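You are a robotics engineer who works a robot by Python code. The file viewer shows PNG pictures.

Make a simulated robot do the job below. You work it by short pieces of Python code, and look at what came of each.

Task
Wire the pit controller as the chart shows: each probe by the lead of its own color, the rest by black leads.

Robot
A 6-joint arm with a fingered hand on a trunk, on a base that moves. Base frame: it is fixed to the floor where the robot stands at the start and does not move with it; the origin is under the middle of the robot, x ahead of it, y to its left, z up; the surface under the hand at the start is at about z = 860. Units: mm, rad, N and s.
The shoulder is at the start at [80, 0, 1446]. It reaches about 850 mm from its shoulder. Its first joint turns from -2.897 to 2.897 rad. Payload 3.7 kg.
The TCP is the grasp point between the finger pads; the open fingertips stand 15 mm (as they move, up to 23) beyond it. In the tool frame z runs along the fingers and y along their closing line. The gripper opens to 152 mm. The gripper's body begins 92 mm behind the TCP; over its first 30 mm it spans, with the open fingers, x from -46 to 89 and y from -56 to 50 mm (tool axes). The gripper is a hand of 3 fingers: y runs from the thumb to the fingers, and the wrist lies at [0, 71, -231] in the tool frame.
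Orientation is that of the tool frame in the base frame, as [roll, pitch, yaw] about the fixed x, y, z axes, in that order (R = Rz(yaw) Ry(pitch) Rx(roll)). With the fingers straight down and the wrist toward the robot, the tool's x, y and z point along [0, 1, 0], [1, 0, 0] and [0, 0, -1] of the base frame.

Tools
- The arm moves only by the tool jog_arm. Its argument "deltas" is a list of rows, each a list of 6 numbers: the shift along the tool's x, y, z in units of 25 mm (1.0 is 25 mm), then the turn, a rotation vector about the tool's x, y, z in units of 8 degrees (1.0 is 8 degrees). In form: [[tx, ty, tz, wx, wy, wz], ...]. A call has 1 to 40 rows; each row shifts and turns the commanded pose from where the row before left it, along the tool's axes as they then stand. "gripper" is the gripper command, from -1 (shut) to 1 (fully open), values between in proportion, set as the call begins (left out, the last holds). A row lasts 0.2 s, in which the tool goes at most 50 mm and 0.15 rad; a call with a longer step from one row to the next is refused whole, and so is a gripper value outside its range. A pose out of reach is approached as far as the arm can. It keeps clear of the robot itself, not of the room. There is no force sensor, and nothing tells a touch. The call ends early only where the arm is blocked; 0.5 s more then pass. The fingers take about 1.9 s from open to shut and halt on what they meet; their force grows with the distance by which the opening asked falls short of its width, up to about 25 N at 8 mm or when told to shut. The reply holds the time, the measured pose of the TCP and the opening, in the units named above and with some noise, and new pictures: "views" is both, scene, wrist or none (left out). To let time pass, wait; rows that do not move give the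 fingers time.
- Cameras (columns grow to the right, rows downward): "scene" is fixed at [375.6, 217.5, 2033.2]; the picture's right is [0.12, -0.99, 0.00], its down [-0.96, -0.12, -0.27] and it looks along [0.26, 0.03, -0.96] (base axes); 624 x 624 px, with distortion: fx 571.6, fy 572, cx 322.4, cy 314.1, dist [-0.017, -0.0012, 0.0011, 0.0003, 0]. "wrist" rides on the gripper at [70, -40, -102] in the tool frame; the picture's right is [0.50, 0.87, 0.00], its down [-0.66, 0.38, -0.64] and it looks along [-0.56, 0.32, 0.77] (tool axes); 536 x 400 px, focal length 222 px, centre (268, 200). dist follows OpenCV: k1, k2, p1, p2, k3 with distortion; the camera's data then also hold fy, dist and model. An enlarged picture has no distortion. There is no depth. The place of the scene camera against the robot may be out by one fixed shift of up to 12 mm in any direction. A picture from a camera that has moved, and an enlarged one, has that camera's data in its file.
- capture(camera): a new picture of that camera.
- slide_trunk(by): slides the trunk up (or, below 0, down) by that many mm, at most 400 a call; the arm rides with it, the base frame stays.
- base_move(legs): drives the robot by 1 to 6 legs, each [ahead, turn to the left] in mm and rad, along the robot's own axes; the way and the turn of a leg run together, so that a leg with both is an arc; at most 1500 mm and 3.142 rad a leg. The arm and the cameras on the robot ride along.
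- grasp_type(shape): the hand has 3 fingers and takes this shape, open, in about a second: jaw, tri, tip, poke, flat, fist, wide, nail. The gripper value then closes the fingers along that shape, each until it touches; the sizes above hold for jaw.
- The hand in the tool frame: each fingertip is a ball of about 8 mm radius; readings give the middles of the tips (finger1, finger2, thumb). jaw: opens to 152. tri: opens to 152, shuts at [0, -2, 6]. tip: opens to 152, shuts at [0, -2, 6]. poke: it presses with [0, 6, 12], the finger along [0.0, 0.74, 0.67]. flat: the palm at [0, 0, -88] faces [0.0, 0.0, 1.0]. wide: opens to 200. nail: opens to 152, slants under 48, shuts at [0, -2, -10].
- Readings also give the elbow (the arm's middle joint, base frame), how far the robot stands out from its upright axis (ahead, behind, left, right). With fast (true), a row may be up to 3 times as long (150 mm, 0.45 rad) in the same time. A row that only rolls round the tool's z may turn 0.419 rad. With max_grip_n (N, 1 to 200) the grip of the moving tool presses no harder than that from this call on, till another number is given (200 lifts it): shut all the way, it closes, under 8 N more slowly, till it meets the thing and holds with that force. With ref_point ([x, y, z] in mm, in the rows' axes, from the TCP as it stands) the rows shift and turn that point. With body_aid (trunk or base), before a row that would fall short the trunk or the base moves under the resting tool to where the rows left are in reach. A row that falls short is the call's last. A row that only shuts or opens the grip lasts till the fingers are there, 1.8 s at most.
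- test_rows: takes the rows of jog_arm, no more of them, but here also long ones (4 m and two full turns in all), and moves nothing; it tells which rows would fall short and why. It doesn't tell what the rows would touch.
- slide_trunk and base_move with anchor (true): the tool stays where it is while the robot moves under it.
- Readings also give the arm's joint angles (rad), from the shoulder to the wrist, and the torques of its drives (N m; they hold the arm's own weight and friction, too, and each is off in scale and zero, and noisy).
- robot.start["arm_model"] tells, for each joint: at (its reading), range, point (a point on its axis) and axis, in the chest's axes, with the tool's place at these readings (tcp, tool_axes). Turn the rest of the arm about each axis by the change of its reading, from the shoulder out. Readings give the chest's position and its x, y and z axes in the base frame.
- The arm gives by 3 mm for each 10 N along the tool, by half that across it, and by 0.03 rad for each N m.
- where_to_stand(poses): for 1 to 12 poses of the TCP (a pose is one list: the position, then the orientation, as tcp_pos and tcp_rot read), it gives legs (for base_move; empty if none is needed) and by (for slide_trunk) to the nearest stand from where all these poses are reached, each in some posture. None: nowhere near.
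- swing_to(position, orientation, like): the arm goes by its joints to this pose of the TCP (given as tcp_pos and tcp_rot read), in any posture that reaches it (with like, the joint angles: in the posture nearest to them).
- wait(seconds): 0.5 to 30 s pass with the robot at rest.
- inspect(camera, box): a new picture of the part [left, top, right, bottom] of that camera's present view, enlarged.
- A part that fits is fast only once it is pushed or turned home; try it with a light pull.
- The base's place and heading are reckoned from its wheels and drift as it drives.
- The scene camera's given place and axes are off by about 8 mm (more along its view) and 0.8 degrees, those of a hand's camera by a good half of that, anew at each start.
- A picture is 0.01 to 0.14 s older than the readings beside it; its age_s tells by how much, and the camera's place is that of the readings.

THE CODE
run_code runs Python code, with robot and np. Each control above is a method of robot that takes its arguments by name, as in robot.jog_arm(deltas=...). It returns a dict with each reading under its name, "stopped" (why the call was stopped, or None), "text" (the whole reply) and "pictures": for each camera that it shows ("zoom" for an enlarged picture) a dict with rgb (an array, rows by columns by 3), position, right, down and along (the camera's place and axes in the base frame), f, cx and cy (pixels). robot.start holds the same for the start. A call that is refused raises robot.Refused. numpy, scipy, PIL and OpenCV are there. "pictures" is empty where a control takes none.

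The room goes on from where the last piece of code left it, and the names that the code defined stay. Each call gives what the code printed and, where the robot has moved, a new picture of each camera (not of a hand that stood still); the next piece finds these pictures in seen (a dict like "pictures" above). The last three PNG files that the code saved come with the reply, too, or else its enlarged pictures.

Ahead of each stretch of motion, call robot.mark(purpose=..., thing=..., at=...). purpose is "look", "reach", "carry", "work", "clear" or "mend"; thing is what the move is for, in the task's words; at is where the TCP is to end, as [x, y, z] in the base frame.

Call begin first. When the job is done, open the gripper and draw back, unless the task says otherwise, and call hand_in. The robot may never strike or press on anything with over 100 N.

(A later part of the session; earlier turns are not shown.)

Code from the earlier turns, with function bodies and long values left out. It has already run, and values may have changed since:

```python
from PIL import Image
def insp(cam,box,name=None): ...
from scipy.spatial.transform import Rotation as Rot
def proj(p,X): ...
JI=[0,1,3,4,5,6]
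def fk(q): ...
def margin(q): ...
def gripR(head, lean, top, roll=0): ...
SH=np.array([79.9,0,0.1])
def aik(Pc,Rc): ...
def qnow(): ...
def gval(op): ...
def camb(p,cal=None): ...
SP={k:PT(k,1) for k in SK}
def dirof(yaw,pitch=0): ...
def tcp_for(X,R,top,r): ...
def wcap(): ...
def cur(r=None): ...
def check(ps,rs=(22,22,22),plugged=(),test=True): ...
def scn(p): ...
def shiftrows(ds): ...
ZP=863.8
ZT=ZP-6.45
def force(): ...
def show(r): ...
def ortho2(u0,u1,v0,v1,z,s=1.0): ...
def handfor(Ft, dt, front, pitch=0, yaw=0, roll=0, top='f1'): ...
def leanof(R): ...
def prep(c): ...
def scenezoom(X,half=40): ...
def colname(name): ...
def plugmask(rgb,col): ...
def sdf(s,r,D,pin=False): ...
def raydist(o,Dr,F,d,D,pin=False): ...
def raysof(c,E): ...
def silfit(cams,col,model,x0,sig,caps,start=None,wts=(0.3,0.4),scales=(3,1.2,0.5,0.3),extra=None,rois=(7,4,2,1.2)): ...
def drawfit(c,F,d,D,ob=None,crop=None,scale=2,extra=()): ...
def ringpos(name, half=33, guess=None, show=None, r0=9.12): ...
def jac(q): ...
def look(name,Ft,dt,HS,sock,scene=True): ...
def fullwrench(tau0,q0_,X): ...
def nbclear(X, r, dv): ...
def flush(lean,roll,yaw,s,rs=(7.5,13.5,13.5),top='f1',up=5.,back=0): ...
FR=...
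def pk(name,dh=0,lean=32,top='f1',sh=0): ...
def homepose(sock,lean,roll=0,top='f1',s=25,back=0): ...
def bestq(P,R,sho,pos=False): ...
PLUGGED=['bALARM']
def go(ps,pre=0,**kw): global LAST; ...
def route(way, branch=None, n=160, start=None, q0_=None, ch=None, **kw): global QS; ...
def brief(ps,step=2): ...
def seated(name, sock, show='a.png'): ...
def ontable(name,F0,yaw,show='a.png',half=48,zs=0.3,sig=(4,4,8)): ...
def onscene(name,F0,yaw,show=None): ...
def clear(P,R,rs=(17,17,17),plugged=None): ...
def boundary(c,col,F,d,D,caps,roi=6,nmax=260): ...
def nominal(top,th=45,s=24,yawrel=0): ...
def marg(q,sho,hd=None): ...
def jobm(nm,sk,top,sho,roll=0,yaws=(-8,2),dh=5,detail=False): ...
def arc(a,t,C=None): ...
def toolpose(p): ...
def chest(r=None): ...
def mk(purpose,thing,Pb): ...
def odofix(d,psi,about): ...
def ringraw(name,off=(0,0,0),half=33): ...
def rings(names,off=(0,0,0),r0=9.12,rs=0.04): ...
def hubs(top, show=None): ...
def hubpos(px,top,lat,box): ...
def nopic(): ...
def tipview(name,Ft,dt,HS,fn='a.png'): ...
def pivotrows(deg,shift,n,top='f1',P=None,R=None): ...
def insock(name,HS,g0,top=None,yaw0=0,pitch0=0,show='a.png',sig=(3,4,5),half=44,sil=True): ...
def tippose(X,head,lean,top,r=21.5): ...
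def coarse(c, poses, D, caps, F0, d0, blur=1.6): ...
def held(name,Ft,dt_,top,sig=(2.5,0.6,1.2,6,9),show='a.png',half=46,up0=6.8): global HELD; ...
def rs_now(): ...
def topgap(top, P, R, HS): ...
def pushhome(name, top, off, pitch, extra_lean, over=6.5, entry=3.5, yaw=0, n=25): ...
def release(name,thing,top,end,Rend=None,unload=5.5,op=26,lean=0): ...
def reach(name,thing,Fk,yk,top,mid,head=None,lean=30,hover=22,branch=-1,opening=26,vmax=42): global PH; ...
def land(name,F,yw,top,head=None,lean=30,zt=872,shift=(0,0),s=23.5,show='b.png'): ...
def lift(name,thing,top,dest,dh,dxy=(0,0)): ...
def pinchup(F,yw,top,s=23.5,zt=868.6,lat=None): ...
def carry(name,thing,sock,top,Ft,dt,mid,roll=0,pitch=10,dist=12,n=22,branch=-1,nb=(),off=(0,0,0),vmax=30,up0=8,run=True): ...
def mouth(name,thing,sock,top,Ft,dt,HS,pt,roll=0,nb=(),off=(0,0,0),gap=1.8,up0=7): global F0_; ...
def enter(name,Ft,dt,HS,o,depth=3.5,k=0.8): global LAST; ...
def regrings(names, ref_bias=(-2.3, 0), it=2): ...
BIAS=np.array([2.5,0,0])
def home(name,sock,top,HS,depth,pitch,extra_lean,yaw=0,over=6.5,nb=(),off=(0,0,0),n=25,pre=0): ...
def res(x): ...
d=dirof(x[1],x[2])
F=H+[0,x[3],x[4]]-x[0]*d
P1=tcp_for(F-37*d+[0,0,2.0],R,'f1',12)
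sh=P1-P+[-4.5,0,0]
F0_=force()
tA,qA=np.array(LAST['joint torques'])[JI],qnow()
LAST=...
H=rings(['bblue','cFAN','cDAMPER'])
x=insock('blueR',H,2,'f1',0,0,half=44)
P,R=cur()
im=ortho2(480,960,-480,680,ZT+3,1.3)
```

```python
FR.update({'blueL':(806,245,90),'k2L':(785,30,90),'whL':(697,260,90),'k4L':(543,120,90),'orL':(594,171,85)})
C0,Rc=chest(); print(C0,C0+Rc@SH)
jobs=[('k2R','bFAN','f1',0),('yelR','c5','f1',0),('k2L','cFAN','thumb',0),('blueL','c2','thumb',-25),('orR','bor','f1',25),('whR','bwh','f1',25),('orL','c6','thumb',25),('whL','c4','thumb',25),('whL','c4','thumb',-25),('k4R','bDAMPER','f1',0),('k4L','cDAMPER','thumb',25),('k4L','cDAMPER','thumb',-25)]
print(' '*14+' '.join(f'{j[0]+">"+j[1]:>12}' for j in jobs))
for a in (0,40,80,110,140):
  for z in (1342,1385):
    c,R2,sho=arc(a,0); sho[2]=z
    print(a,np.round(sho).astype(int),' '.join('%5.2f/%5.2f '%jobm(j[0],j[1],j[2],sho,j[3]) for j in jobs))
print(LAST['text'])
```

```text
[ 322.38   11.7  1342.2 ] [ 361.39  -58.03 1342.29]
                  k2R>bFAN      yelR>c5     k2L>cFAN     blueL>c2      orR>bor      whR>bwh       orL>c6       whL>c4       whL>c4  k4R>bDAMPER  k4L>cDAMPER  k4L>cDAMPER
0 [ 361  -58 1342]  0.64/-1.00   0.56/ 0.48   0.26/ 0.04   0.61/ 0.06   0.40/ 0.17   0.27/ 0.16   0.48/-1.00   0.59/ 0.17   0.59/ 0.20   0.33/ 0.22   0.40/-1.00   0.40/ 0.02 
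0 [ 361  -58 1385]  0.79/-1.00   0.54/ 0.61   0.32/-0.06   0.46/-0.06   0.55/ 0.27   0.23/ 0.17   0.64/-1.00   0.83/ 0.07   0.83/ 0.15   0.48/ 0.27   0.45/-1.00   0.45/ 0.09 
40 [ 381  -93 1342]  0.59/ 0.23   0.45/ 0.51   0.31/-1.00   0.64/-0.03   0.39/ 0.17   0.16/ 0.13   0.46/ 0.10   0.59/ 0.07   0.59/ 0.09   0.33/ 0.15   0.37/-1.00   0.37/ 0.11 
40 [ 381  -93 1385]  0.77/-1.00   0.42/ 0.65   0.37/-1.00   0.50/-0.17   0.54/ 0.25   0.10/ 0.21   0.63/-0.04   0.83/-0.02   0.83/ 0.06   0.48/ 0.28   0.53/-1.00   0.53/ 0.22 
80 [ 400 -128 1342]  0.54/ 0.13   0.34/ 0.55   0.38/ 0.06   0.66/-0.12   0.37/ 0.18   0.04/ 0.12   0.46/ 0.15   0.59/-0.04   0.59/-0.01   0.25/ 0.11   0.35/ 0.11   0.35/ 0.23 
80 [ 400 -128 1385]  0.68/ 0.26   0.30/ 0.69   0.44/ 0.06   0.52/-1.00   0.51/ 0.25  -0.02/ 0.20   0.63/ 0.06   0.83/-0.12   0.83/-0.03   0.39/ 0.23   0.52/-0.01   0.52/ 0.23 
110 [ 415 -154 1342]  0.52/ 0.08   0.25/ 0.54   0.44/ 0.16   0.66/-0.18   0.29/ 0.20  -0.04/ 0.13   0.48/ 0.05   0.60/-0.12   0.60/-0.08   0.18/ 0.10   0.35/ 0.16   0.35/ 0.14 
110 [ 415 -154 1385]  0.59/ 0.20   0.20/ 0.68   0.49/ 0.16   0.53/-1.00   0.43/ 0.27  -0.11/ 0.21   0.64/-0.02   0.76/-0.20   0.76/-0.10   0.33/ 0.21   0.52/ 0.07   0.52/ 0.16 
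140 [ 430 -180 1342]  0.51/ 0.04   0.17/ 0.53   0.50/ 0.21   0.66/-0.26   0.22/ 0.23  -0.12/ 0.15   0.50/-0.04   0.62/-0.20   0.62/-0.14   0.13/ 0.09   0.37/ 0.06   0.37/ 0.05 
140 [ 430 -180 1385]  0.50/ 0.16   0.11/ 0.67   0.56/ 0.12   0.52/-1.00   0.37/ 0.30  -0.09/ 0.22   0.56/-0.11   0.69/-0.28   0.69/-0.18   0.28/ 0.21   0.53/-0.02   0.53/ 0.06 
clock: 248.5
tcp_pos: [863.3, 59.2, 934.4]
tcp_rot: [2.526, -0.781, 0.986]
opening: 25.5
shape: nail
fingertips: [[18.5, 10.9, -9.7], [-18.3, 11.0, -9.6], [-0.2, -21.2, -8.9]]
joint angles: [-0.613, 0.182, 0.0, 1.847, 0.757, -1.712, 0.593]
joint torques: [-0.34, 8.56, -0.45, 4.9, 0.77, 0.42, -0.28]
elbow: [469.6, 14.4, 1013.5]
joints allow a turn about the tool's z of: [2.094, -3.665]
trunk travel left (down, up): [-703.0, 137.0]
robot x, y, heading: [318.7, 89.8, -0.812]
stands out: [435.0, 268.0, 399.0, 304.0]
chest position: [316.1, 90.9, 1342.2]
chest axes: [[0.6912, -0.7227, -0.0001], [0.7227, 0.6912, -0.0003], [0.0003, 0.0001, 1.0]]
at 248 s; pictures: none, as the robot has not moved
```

```python
c=scn(insp('scene',[250,370,560,520])); im=Image.fromarray(c['rgb']); print(im.size,c['position'])
from PIL import ImageDraw
d=ImageDraw.Draw(im)
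for u in range(400,800,100):
    for v in range(-600,300,100):
        p=proj(c,np.array([u,v,0.])); d.ellipse([p[0]-2,p[1]-2,p[0]+2,p[1]+2],fill=(0,0,255)); d.text((p[0]+3,p[1]),f'{u},{v}',fill=(0,0,255))
im=im.resize((im.width*2,im.height*2),Image.BICUBIC); im.save('a.png')
```

```text
(624, 624) [ 417.08  120.5  2012.38]
at 248 s; pictures: a.png
```

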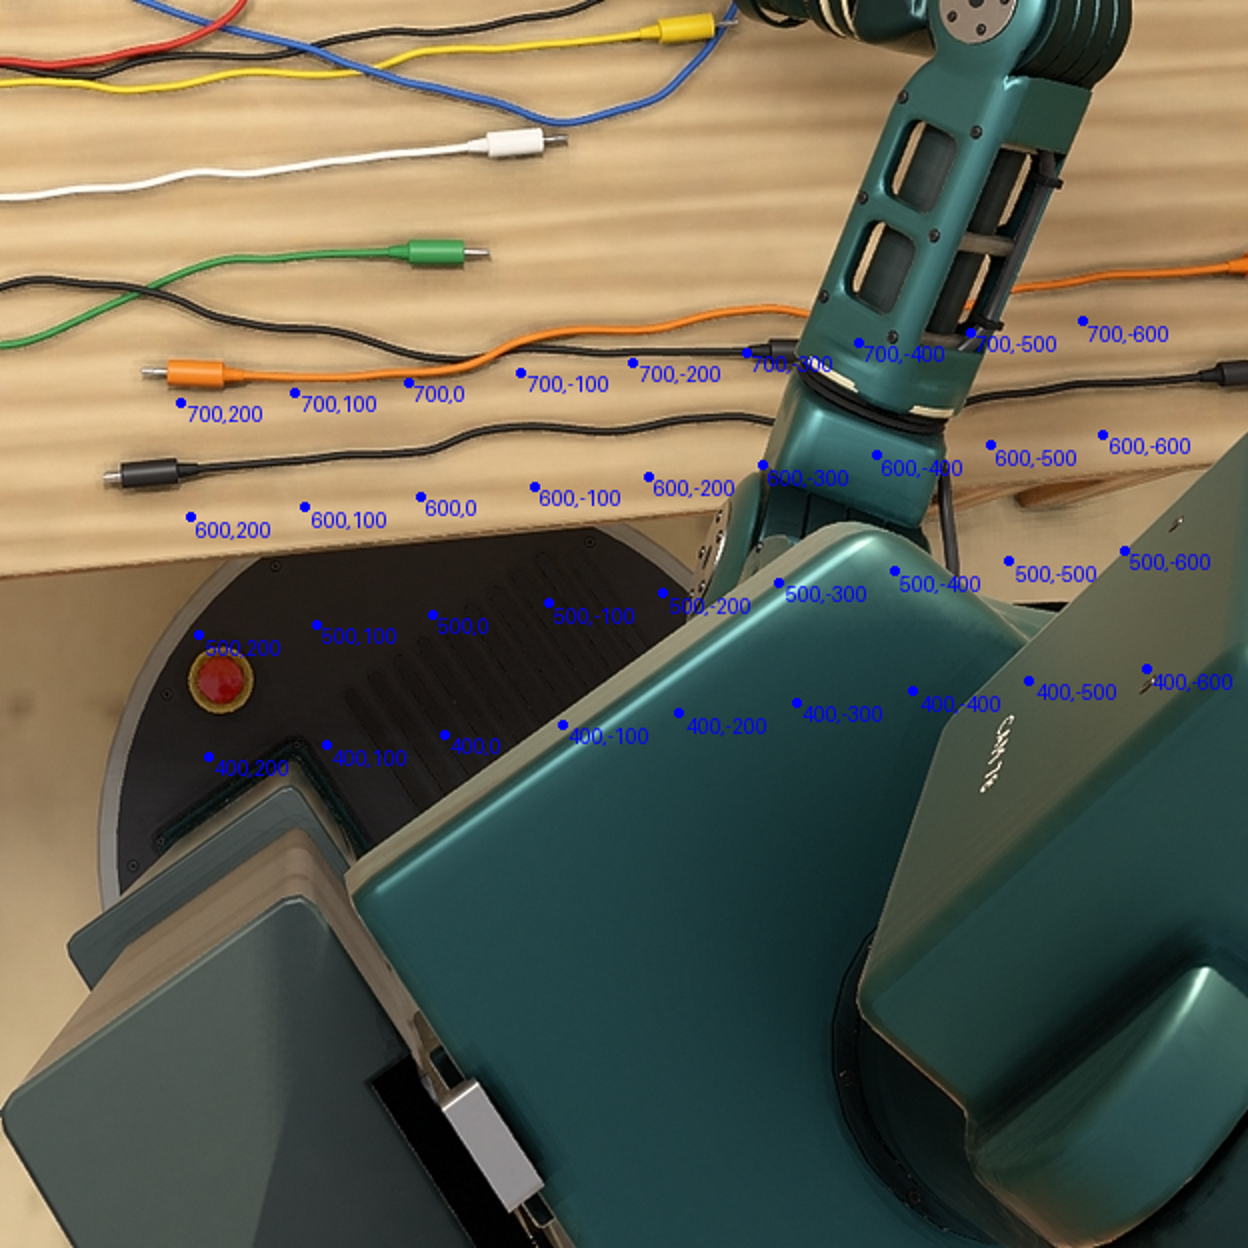

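```python
def qof(P,R,ch,br=-1):
    C,Rc_=ch; s=[q for q in aik(Rc_.T@(P-C),Rc_.T@R) if np.sign(q[4])==br and abs(q[3])<2.5]
    return max(s,key=lambda q:margin(q).min()) if s else None
P,R=cur()
for a,z in ((100,1342),(100,1375),(110,1385)):
    c,R2,sho=arc(a,0); c=c.copy(); c[2]=z; sho[2]=z; ch=(c,R2)
    print(a,z,np.round(sho))
    poses={'now':(P,R),'pick':pk('k2R',0,30),'swing':tippose([790,-455,925],-45,38,'f1',13.5),'pre':tippose([865,-413,897],0,46,'f1',13.5),'home':tippose([888,-413,903],0,60,'f1',13.5),'yel':pk('yelR',0,30)}
    for k,(p,r) in poses.items():
        q=qof(p,r,ch); print('  ',k,None if q is None else (np.round(q,2),np.round(margin(q),2),np.round(c+R2@fk(q)[2][2])))
```

```text
100 1342 [ 410. -145. 1342.]
   now (array([-0.83, -0.03,  2.1 ,  0.67, -1.63,  0.77]), array([2.03, 1.13, 0.46, 2.19, 0.38, 2.23]), array([ 436., -151., 1000.]))
   pick (array([-1.09,  0.07,  1.95, -0.12, -1.43,  2.46]), array([1.78, 1.22, 0.62, 2.74, 0.58, 0.54]), array([ 468., -144., 1004.]))
   swing (array([-0.25,  0.32,  1.76,  0.61, -1.79,  1.04]), array([2.62, 1.47, 0.8 , 2.25, 0.22, 1.96]), array([ 506., -247., 1028.]))
   pre (array([-0.27,  0.52,  1.26,  0.72, -1.89,  0.2 ]), array([2.59, 1.65, 1.22, 2.14, 0.12, 2.8 ]), array([ 550., -287., 1063.]))
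   home (array([-0.24,  0.47,  1.22,  0.86, -1.71,  0.02]), array([2.62, 1.62, 1.18, 2.01, 0.3 , 2.98]), array([ 538., -281., 1054.]))
   yel (array([-1.46,  0.05,  1.97, -0.33, -1.51,  2.8 ]), array([1.41, 1.2 , 0.59, 2.54, 0.5 , 0.2 ]), array([ 457., -126., 1003.]))
100 1375 [ 410. -145. 1375.]
   now (array([-0.83, -0.06,  2.01,  0.67, -1.53,  0.69]), array([2.03, 1.1 , 0.56, 2.19, 0.48, 2.31]), array([ 426., -149., 1032.]))
   pick (array([-1.09,  0.04,  1.85, -0.12, -1.3 ,  2.48]), array([1.78, 1.19, 0.72, 2.74, 0.71, 0.52]), array([ 460., -144., 1035.]))
   swing (array([-0.25,  0.29,  1.68,  0.6 , -1.69,  0.97]), array([2.62, 1.44, 0.89, 2.26, 0.32, 2.03]), array([ 499., -240., 1057.]))
   pre (array([-0.27,  0.52,  1.13,  0.7 , -1.8 ,  0.12]), array([2.59, 1.65, 1.1 , 2.17, 0.21, 2.88]), array([ 550., -287., 1095.]))
   home (array([-0.24,  0.48,  1.07,  0.85, -1.62, -0.08]), array([2.62, 1.63, 1.04, 2.02, 0.38, 2.92]), array([ 539., -284., 1089.]))
   yel (array([-1.46,  0.02,  1.87, -0.33, -1.39,  2.84]), array([1.41, 1.17, 0.69, 2.53, 0.62, 0.16]), array([ 449., -129., 1035.]))
110 1385 [ 415. -154. 1385.]
   now (array([-0.86, -0.08,  1.99,  0.66, -1.48,  0.69]), array([2.01, 1.07, 0.57, 2.2 , 0.53, 2.31]), array([ 422., -156., 1042.]))
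   pick (array([-1.12,  0.02,  1.83, -0.14, -1.27,  2.51]), array([1.75, 1.18, 0.73, 2.72, 0.74, 0.49]), array([ 458., -152., 1045.]))
   swing (array([-0.25,  0.25,  1.69,  0.6 , -1.67,  0.96]), array([2.61, 1.4 , 0.88, 2.26, 0.34, 2.04]), array([ 497., -240., 1063.]))
   pre (array([-0.28,  0.48,  1.15,  0.69, -1.78,  0.11]), array([2.59, 1.63, 1.12, 2.17, 0.22, 2.89]), array([ 549., -288., 1099.]))
   home (array([-0.25,  0.45,  1.09,  0.85, -1.61, -0.09]), array([2.61, 1.6 , 1.05, 2.02, 0.4 , 2.91]), array([ 539., -285., 1093.]))
   yel (array([-1.49,  0.01,  1.84, -0.35, -1.36,  2.89]), array([1.37, 1.17, 0.72, 2.51, 0.64, 0.11]), array([ 451., -138., 1044.]))
at 248 s; pictures: none, as the robot has not moved
```

```python
Fk,yk=onscene('k2R',(780,-233),-90) if False else (np.array([780,-233,ZP]),-90)
P,R=cur(); H0=rings(['bor','bwh','cFAN'])
mk('reach','black lead plug for FAN',pk('k2R',0,30)[0])
LAST=robot.base_move(legs=[[100,0]],anchor=True); print(LAST['stopped'],LAST['robot x, y, heading'])
LAST=robot.slide_trunk(by=28,anchor=True); print(LAST['stopped'])
P2,R2=cur(); dyaw=Rot.from_matrix(R2@R.T).as_rotvec(); print(P2-P,dyaw*1000)
C0,Rc=chest(); print(C0+Rc@SH)
H1=rings(['bor','bwh','cFAN']); print(H1-H0)
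```

```text
rings [('bor', 83), ('cFAN', 120)] off [-1.64 -0.33 -0.57  1.49] sd [0.32 0.18 0.3  2.94] radii [9.09 9.13]
None [385.1, 17.0, -0.813]
None
[-2.32  1.02 -1.05] [-1.49 -0.76  1.74]
[ 409.82 -143.24 1368.29]
rings [('bor', 81), ('cFAN', 120)] off [-4.12  0.76 -0.66  4.45] sd [0.32 0.18 0.3  2.95] radii [9.08 9.13]
[-2.47  1.07 -0.05]
at 252 s; pictures: scene, wrist, 1493_zoom.png, 1495_zoom.png, 1497_zoom.png
```

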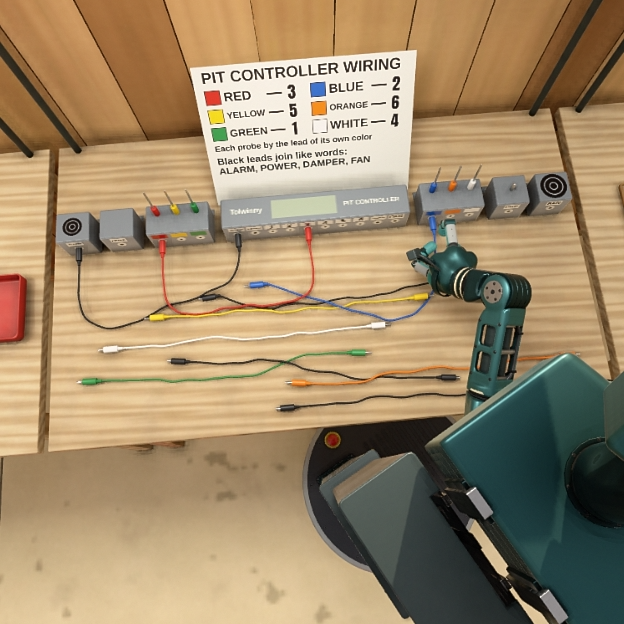

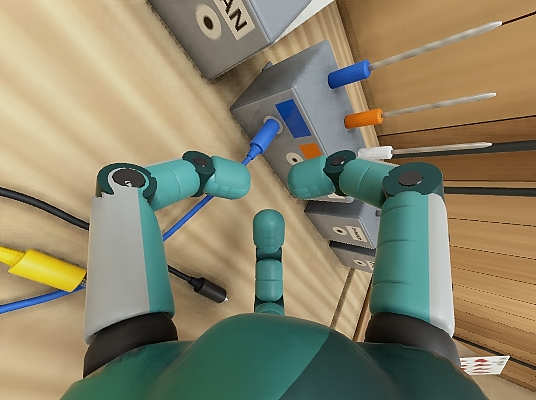

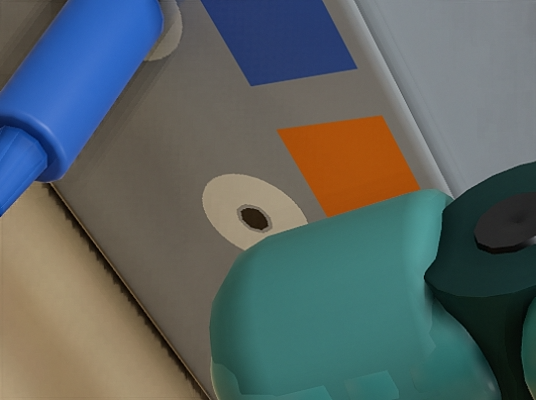

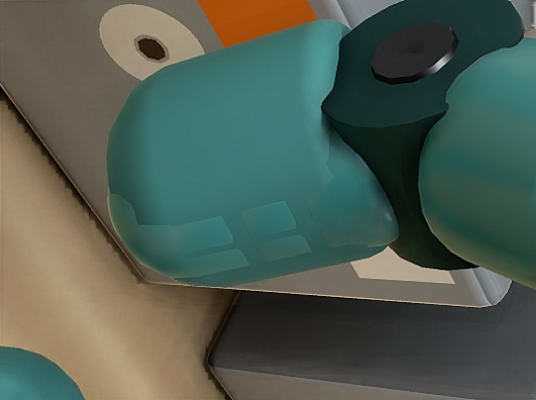

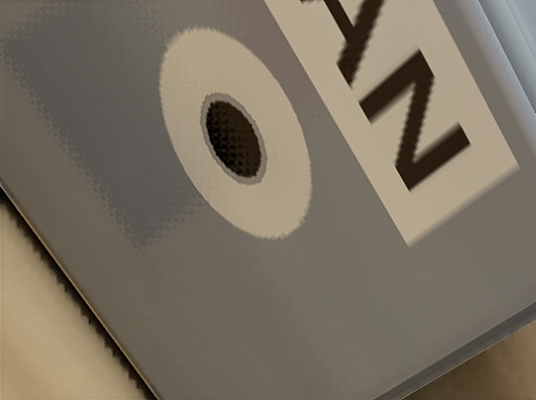

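```python
odofix(np.r_[-(H1-H0)[:2],0],-0.002,P2*[1,1,0])
Fk,yk=ontable('k2R',np.array([778,-233,ZP]),-90,sig=(5,5,8))
Fk=Fk+BIAS; Fk[2]=ZP; print(Fk,yk)
```

```text
ODO yaw -1.48 shift at centre [ -1.32 -18.54   0.  ]
k2R sil [ 779.11 -229.13  -88.45  863.01] [321] [187] edge [ 778.97 -229.36  -88.69  862.72] 67 57
[ 781.47 -229.36  863.8 ] -88.69395149157629
at 252 s; pictures: a.png
```

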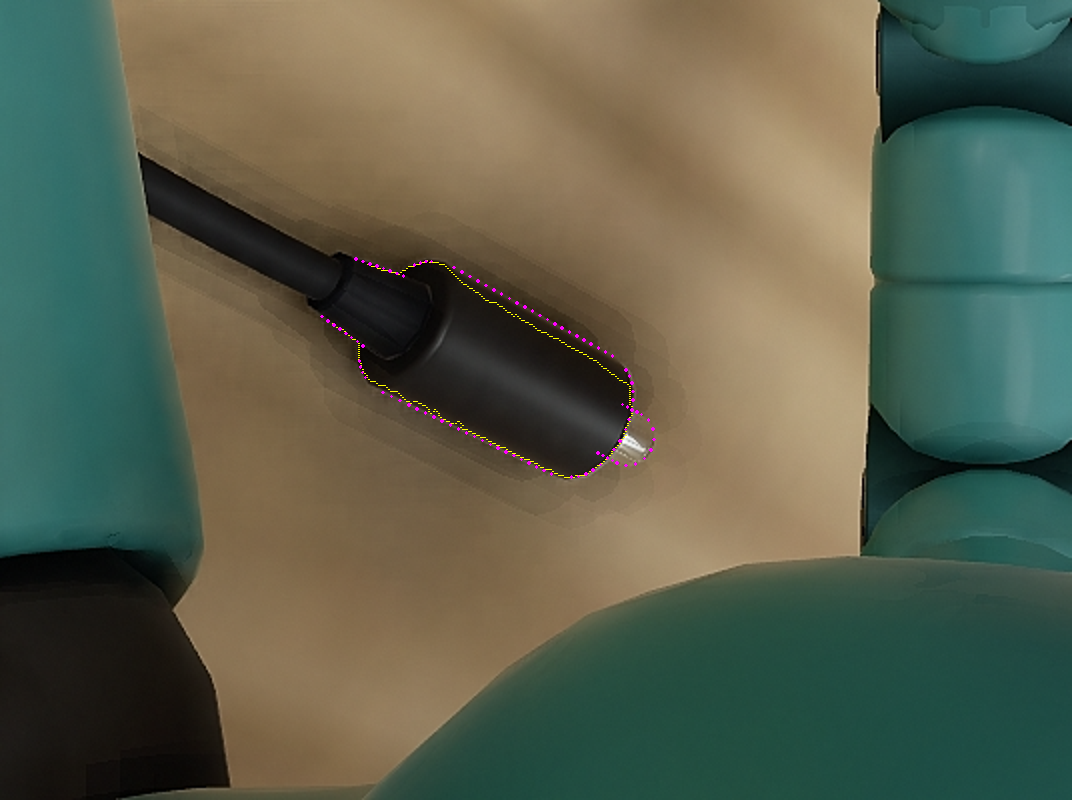

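```python
thing='black lead plug for the FAN box'
if reach('k2R',thing,Fk,yk,'f1',[[812,-176,940]]):
    F,yw=ontable('k2R',Fk-BIAS,yk)
```

```text
[(845, -156, 932, 54), (839, -159, 935, 50), (827, -165, 939, 43), (815, -173, 940, 37), (805, -183, 938, 33), (787, -208, 912, 30)]
at pick {'table': (2.4, 'f23'), 'box': (55.1, 'cam'), 'probe': (76.8, 'cam'), 'chart': (144.9, 'cam'), 'plugs': (31.8, 'thumb7')} 
rows 17 clear {'table': (24.6, 'f23'), 'box': (53.0, 'f11'), 'probe': (64.2, 'cam'), 'chart': (113.1, 'cam'), 'plugs': (34.2, 'thumb7')} margin [1.69 1.1  0.44 2.19 0.46 0.53] max dq 0.16 nan 0 elbow min z 1025 qend [-1.09  0.05  1.96 -0.11 -1.41  2.45]
every row is in reach
t 256.0 P [ 778.91 -217.25  890.82] open 25.5 r [21.5, 21.4, 21.2] tz [-9.7, -9.6, -8.9] F [ 0.9 -1.  -0.6] stopped None
  err [1.2  0.65 0.8 ] mrad [-1.56 -1.51 -0.62] q [-1.1   0.04  1.97 -0.12 -1.42  2.46]
k2R sil [ 779.37 -227.94  -88.51  863.85] [233] [153] edge [ 779.12 -227.75  -89.17  863.64] 40 39
at 256 s; pictures: scene, wrist, a.png
```

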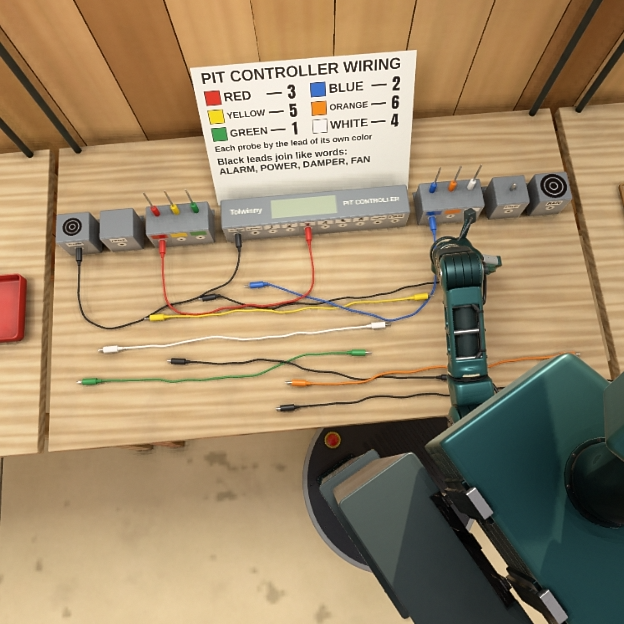

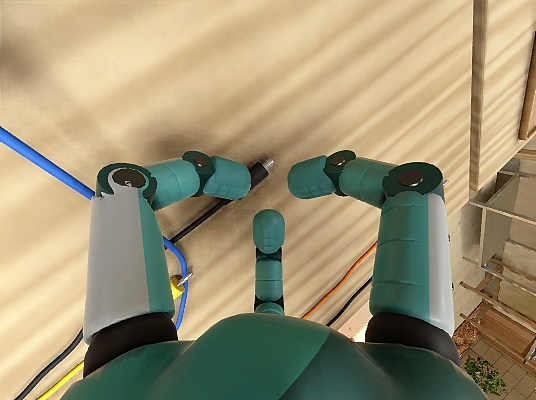

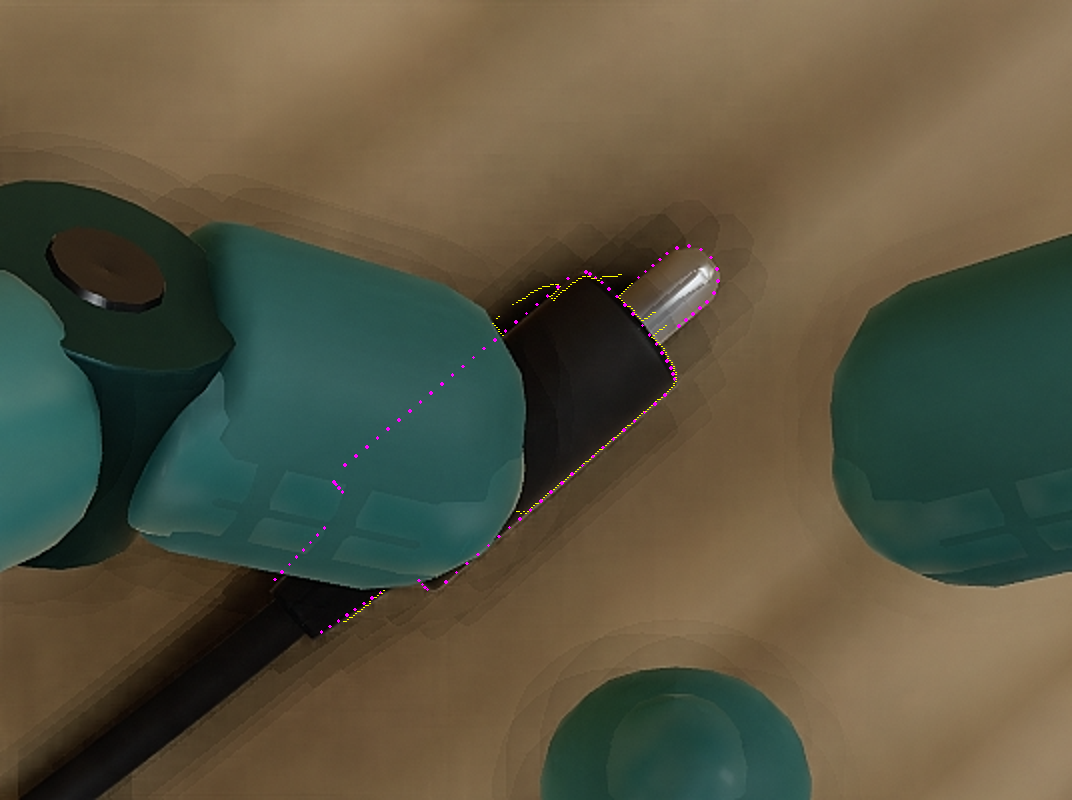

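```python
F1,yw1=land('k2R',F,yw,'f1',zt=871.5)
```

```text
rows 3 clear {'table': (2.9, 'f23'), 'box': (55.1, 'cam'), 'probe': (76.4, 'cam'), 'chart': (144.1, 'cam'), 'plugs': (30.5, 'thumb7')} margin [1.76 1.19 0.61 2.74 0.59 0.53] max dq 0.04 nan 0 elbow min z 1028 qend [-1.1   0.03  1.89 -0.12 -1.33  2.47]
every row is in reach
t 256.9 P [ 778.16 -215.18  871.26] open 25.5 r [21.5, 21.4, 21.2] tz [-9.7, -9.6, -8.9] F [ 1.2 -1.1 -1.3] stopped None
  err [-0.8   1.11  2.75] mrad [ 1.24 -1.58 -0.46] q [-1.1   0.03  1.9  -0.12 -1.33  2.48]
k2R sil [ 776.2  -227.41  -88.62  863.62] [256] [193] edge [ 776.46 -227.29  -88.48  863.81] 59 53
tips [[1.7, 1.6, 890.4], [-26.0, -16.5, 874.4], [-25.6, 20.4, 873.6]]
at 257 s; pictures: scene, wrist, b.png
```

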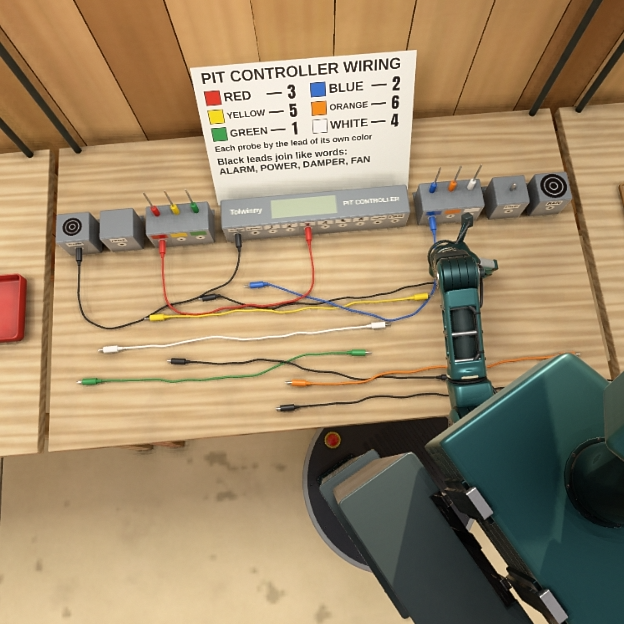

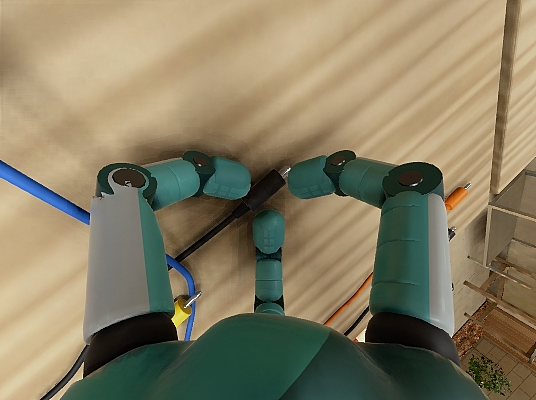

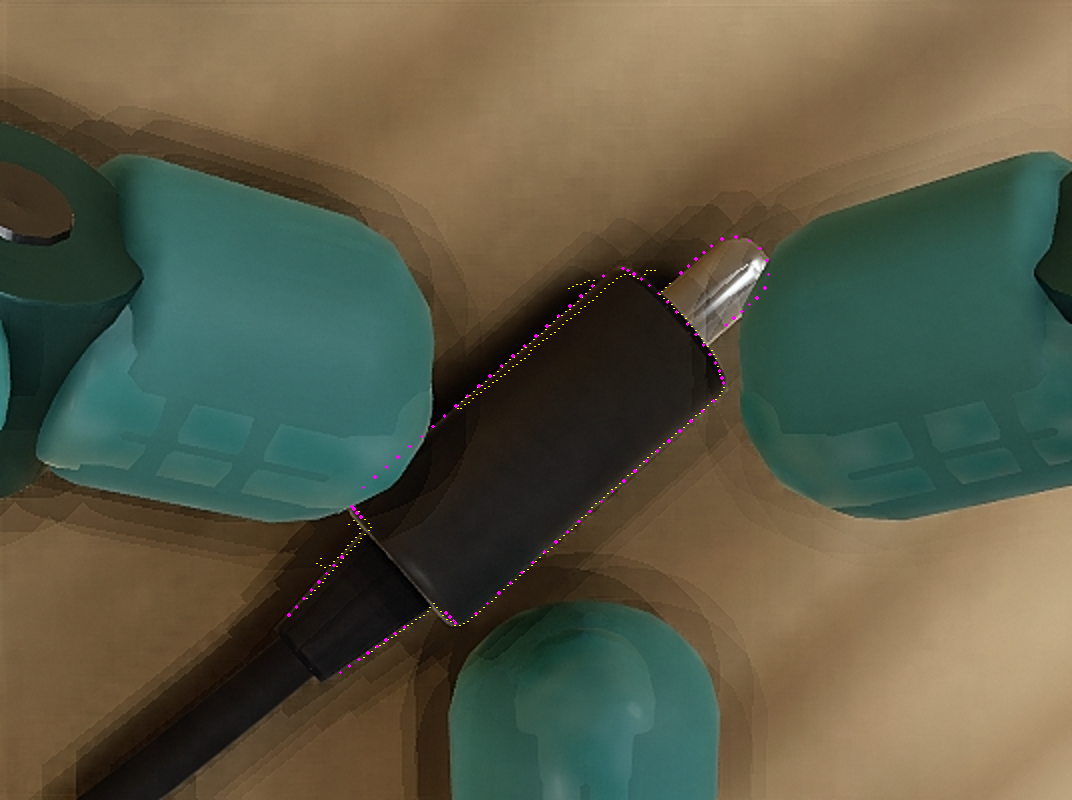

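```python
pinchup(F1,yw1,'f1',s=23.7,zt=868.4)
r=lift('k2R',thing,'f1',SP['bFAN']-[30,0,0],6,(4,-14))
if r: Ft,dt=r
```

```text
shift [-1.99  0.42  0.  ] sink 5.610375556186909
t 258.4 P [ 777.79 -216.5   865.12] open 12.5 r [11.7, 13.6, 14.8] tz [-12.5, -10.0, -9.9] F [-0.1 -0.4  3.9] stopped None
tip z [881.78 870.58 869.8 ]
rows 4 clear {'table': (1.4, 'thumb3'), 'box': (54.3, 'cam'), 'probe': (76.9, 'cam'), 'chart': (145.7, 'cam'), 'plugs': (35.3, 'thumb7')} margin [1.76 1.18 0.57 2.74 0.59 0.53] max dq 0.08 nan 0 elbow min z 1028 qend [-1.05  0.03  1.99 -0.06 -1.42  2.31]
every row is in reach
t 259.7 P [ 780.34 -227.5   896.59] open 12.0 r [12.8, 13.6, 14.8] tz [-9.4, -10.0, -9.9] F [ 1.1 -1.4 -2.7] stopped None
  err [-1.45  3.   -1.53] mrad [ 1.41  5.63 -5.29] q [-1.06  0.03  1.99 -0.06 -1.42  2.32]
k2R coarse [ 1.25 -0.57  0.75 -0.33  1.38] 61 edge [ 0.99 -0.29  1.29  0.34  0.94] inl 56 [57] | s 24.0 yaw -83.0 pitch -3.6 th_rel 35.1 yaw_rel 0.3
at 260 s; pictures: scene, wrist, a.png
```

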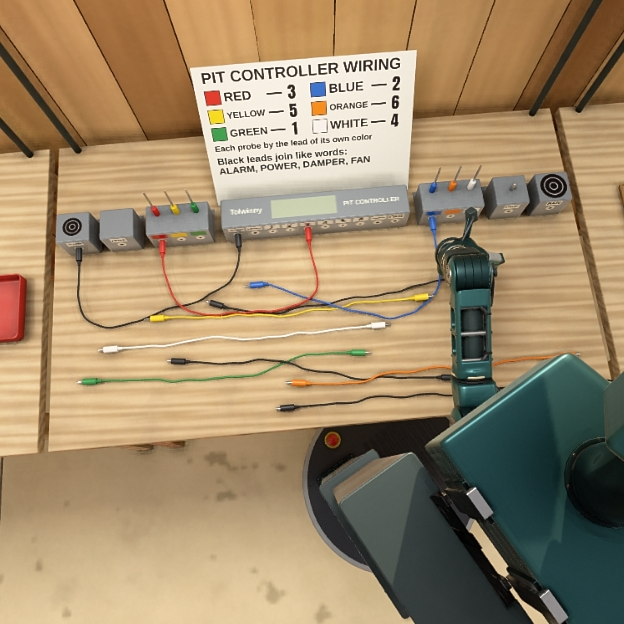

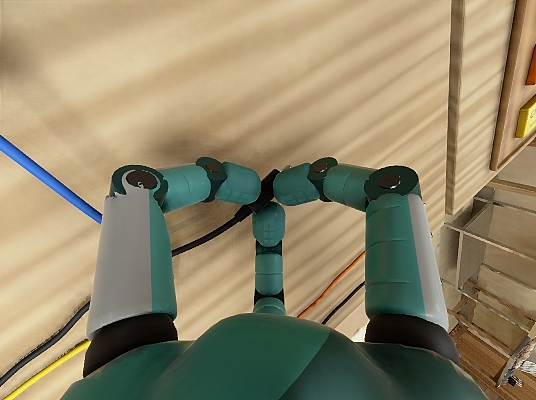

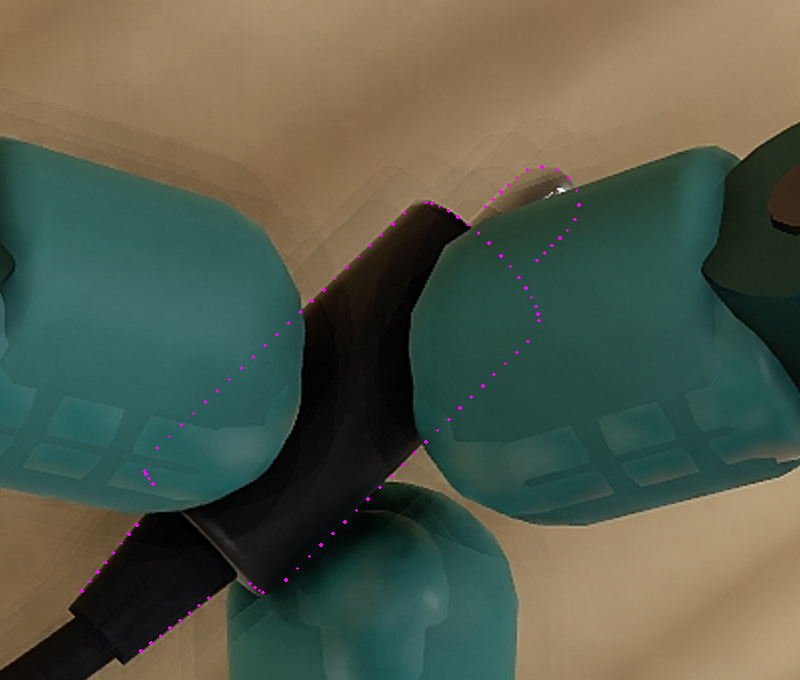

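```python
P,R=cur()
Pa,Ra=handfor(Ft,dt,[822,-575,899],0,-62,top='f1'); print(Pa,leanof(Ra))
ps=route([([795,-300,901],None),([812,-430,902],None),(Pa,Ra)],branch={2:-1},vmax=30,wmax=0.12,v0=6,v1=5,acc=5); brief(ps,2)
ok=check(ps,rs_now())
```

```text
[ 816.65 -563.75  901.67] 35.1
[(780, -227, 897, 32), (785, -248, 898, 32), (793, -286, 901, 33), (801, -340, 902, 34), (809, -397, 902, 35), (813, -454, 902, 36), (816, -508, 902, 36), (817, -545, 902, 36), (817, -564, 902, 35)]
rows 16 clear {'table': (32.0, 'thumb3'), 'box': (52.4, 'thumb7'), 'probe': (67.1, 'cam'), 'chart': (145.2, 'cam'), 'plugs': (42.9, 'thumb7')} margin [1.8  1.19 0.57 2.33 0.56 0.68] max dq 0.1 nan 0 elbow min z 1028 qend [-0.2   0.53  1.25  0.53 -1.45  1.1 ]
every row is in reach
at 260 s; pictures: scene, wrist
```

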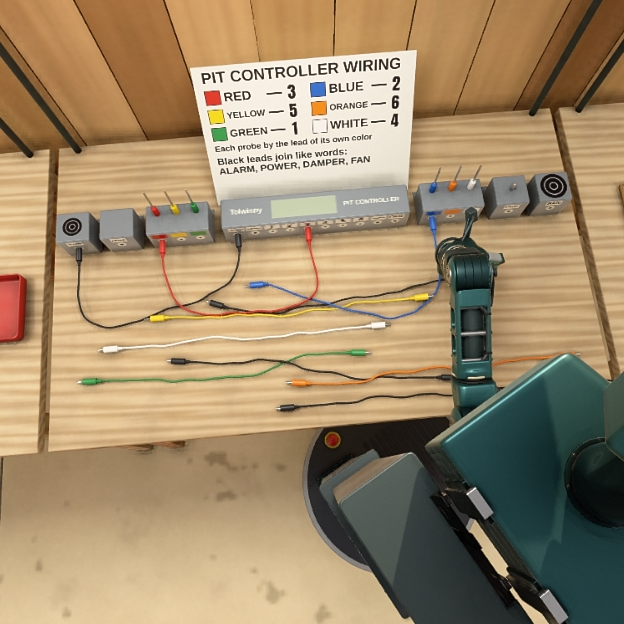

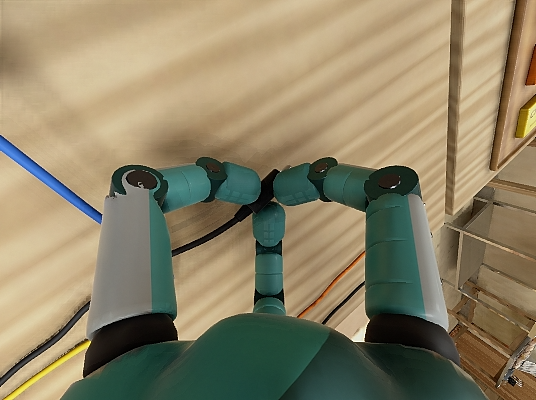

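```python
c=camb(insp('wrist',[400,0,536,200])); Image.fromarray(c['rgb']).save('a.png'); print(c['rgb'].shape)
cw=camb(wcap())
def onplane(c,x,y,z):
    d=c['along']+np.array(c['right'])*(x-c['cx'])/c['f']+np.array(c['down'])*(y-c['cy'])/c['f']; return c['position']+d*(z-c['position'][2])/d[2]
for p in [(456,0),(456,200),(492,150),(503,60),(512,5),(520,120)]: print(p,onplane(cw,*p,ZT))
```

```text
(400, 536, 3)
(456, 0) [ 802.53 -479.92  857.35]
(456, 200) [ 534.88 -501.11  857.35]
(492, 150) [ 572.58 -588.49  857.35]
(503, 60) [ 708.07 -579.96  857.35]
(512, 5) [ 763.81 -581.18  857.35]
(520, 120) [ 582.63 -661.91  857.35]
at 260 s; pictures: a.png
```

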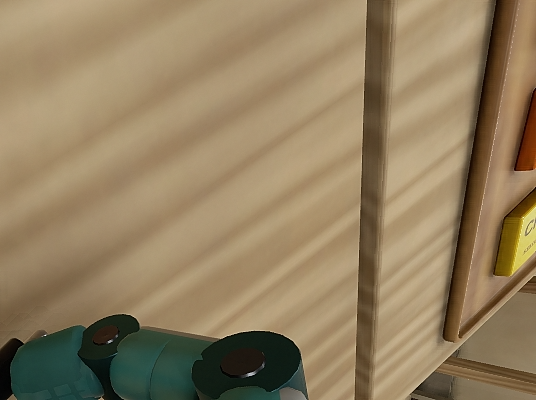

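```python
Pa,Ra=handfor(Ft,dt,[822,-535,915],0,-62,top='f1'); print(Pa,leanof(Ra))
ps=route([([795,-295,901],None),([812,-420,904],None),(Pa,Ra)],branch={2:-1},vmax=30,wmax=0.12,v0=6,v1=5,acc=5); brief(ps,2)
if check(ps,rs_now()):
    mk('carry',thing,Pa); go(ps,max_grip_n=16)
    Ft,dt=held('k2R',Ft,dt,'f1',up0=8,sig=(2.5,0.6,1.3,6,10))
    im=ortho2(640,960,-620,480,ZT+3,1.4); im.save('b.png')
```

```text
[ 816.65 -523.75  917.67] 35.1
[(780, -227, 897, 32), (785, -247, 898, 32), (793, -283, 900, 32), (802, -336, 902, 33), (809, -391, 903, 33), (814, -447, 906, 34), (816, -491, 912, 34), (817, -517, 916, 35)]
rows 15 clear {'table': (32.0, 'thumb3'), 'box': (52.7, 'thumb7'), 'probe': (65.3, 'cam'), 'chart': (145.2, 'cam'), 'plugs': (42.9, 'thumb7')} margin [1.8  1.19 0.57 2.35 0.48 0.68] max dq 0.1 nan 0 elbow min z 1028 qend [-0.26  0.44  1.46  0.51 -1.53  1.22]
every row is in reach
t 263.2 P [ 817.68 -526.76  916.33] open 10.6 r [11.2, 13.6, 13.9] tz [-11.0, -10.0, -10.9] F [ 1.2 -1.4 -1.7] stopped None
  err [ 1.03 -3.01 -1.33] mrad [ 1.81 -2.24 -0.73] q [-0.25  0.45  1.44  0.51 -1.52  1.21]
k2R coarse [ 0.19 -0.16  3.04  2.15 -9.77] 61 edge [  0.38  -0.44   3.     2.34 -10.44] inl 56 [58] | s 24.9 yaw -59.7 pitch -10.5 th_rel 45.5 yaw_rel 2.6
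at 263 s; pictures: scene, wrist, a.png, b.png
```

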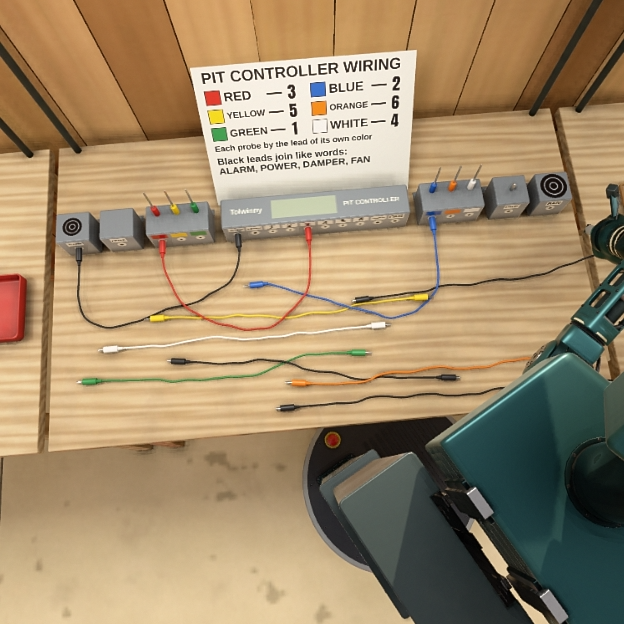

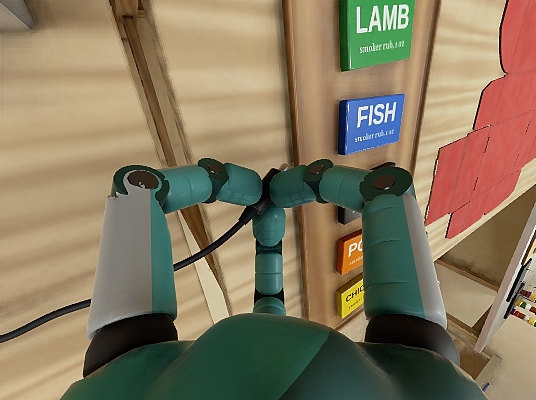

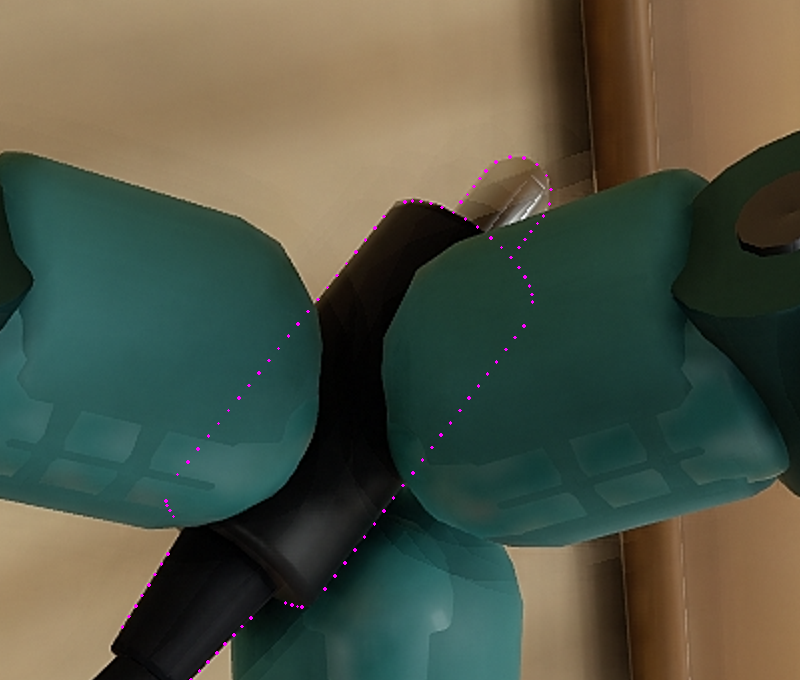

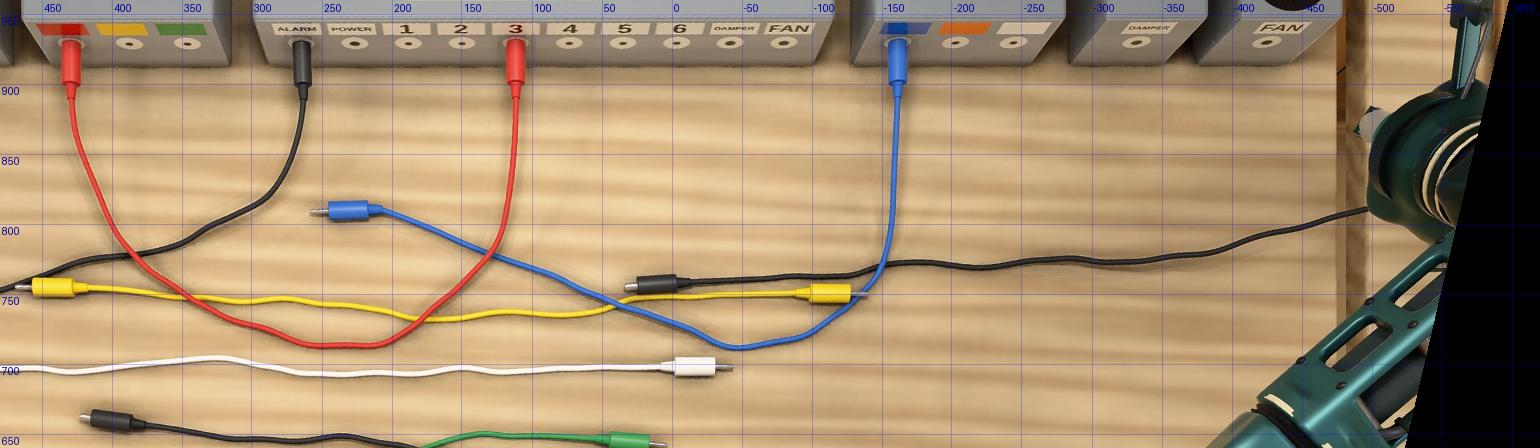

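```python
Pm,Rm=handfor(Ft,dt,[803,-608,922],-8,-52,top='f1'); print(Pm,leanof(Rm))
mid=[([820,-572,922],None),(Pm,Rm),([768,-570,924],None),([764,-490,916],None),([795,-432,906],None)]
r=carry('k2R',thing,'bFAN','f1',Ft,dt,mid,pitch=6,n=18,up0=5.5,vmax=28,run=False)
```

```text
[ 795.53 -597.87  925.94] 37.5
pre [ 876.54 -407.2   895.62] 51.5
[(818, -527, 916, 35), (820, -568, 921, 35), (770, -575, 924, 44), (764, -500, 917, 52), (796, -431, 906, 54), (859, -412, 897, 51)]
rows 17 clear {'table': (23.4, 'f23'), 'box': (15.0, 'f13'), 'probe': (141.2, 'cam'), 'chart': (253.1, 'cam'), 'plugs': (188.4, 'cam')} margin [2.6  1.32 0.86 2.1  0.21 1.79] max dq 0.17 nan 0 elbow min z 1037 qend [-0.26  0.43  1.25  0.76 -1.75  0.13]
every row is in reach
at 263 s; pictures: scene, wrist
```

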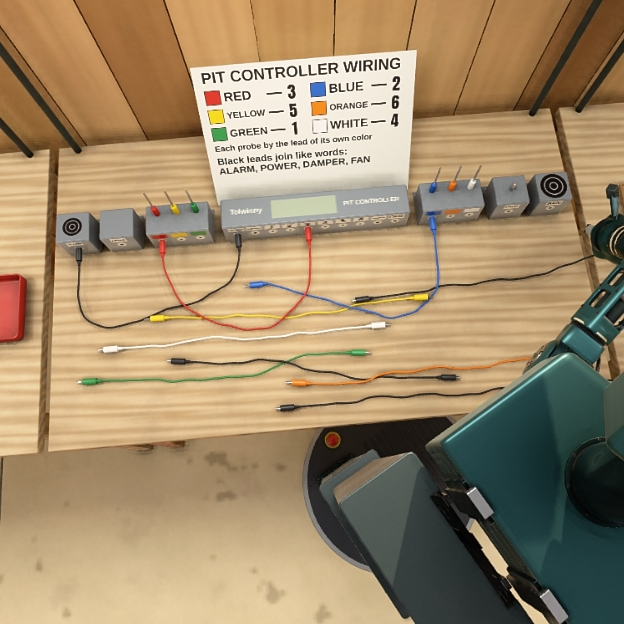

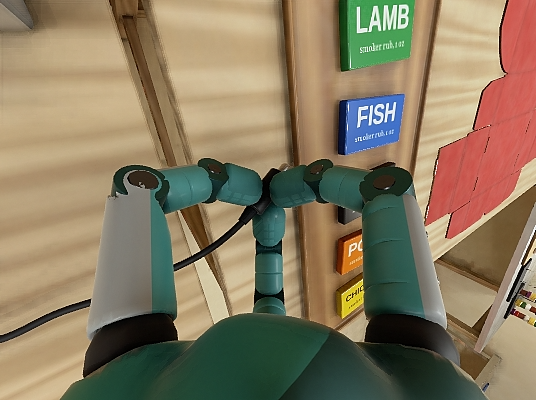

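```python
r=carry('k2R',thing,'bFAN','f1',Ft,dt,mid,pitch=6,n=18,up0=5.5,vmax=26)
if r: Ft,dt,HS=r
```

```text
pre [ 876.54 -407.2   895.62] 51.5
[(818, -527, 916, 35), (820, -570, 922, 35), (769, -574, 924, 44), (764, -500, 917, 52), (794, -433, 906, 54), (858, -413, 897, 51)]
rows 17 clear {'table': (23.4, 'f23'), 'box': (15.0, 'f13'), 'probe': (141.2, 'cam'), 'chart': (253.1, 'cam'), 'plugs': (188.4, 'cam')} margin [2.6  1.32 0.86 2.1  0.21 1.79] max dq 0.16 nan 0 elbow min z 1037 qend [-0.26  0.43  1.25  0.76 -1.75  0.13]
every row is in reach
t 267.1 P [ 876.5  -406.5   895.43] open 10.7 r [11.2, 14.1, 13.9] tz [-11.0, -10.6, -10.9] F [ 2.4 -0.6 -1.3] stopped None
  err [-0.05  0.7  -0.2 ] mrad [-0.33 -0.84  4.32] q [-0.26  0.43  1.25  0.77 -1.75  0.12]
k2R coarse [-0.34 -0.08  1.04  0.52  1.71] 62 edge [-0.13 -0.41  0.86  0.16  1.17] inl 54 [55] | s 25.0 yaw 0.4 pitch 7.2 th_rel 44.4 yaw_rel 2.8
r [11.2 14.1 13.9]
rings [('bFAN', 120)] off [ 0.02  0.03 -0.73  0.  ] sd [0.44 0.37 0.45 8.  ] radii [9.12]
tip-hole [-14.75   0.71   0.4 ]
top gap at flush by pitch [(0, 44.4, -11.7), (6, 50.3, -7.9), (12, 56.3, -4.1), (18, 62.3, -0.4)]
at 267 s; pictures: scene, wrist, a.png
```

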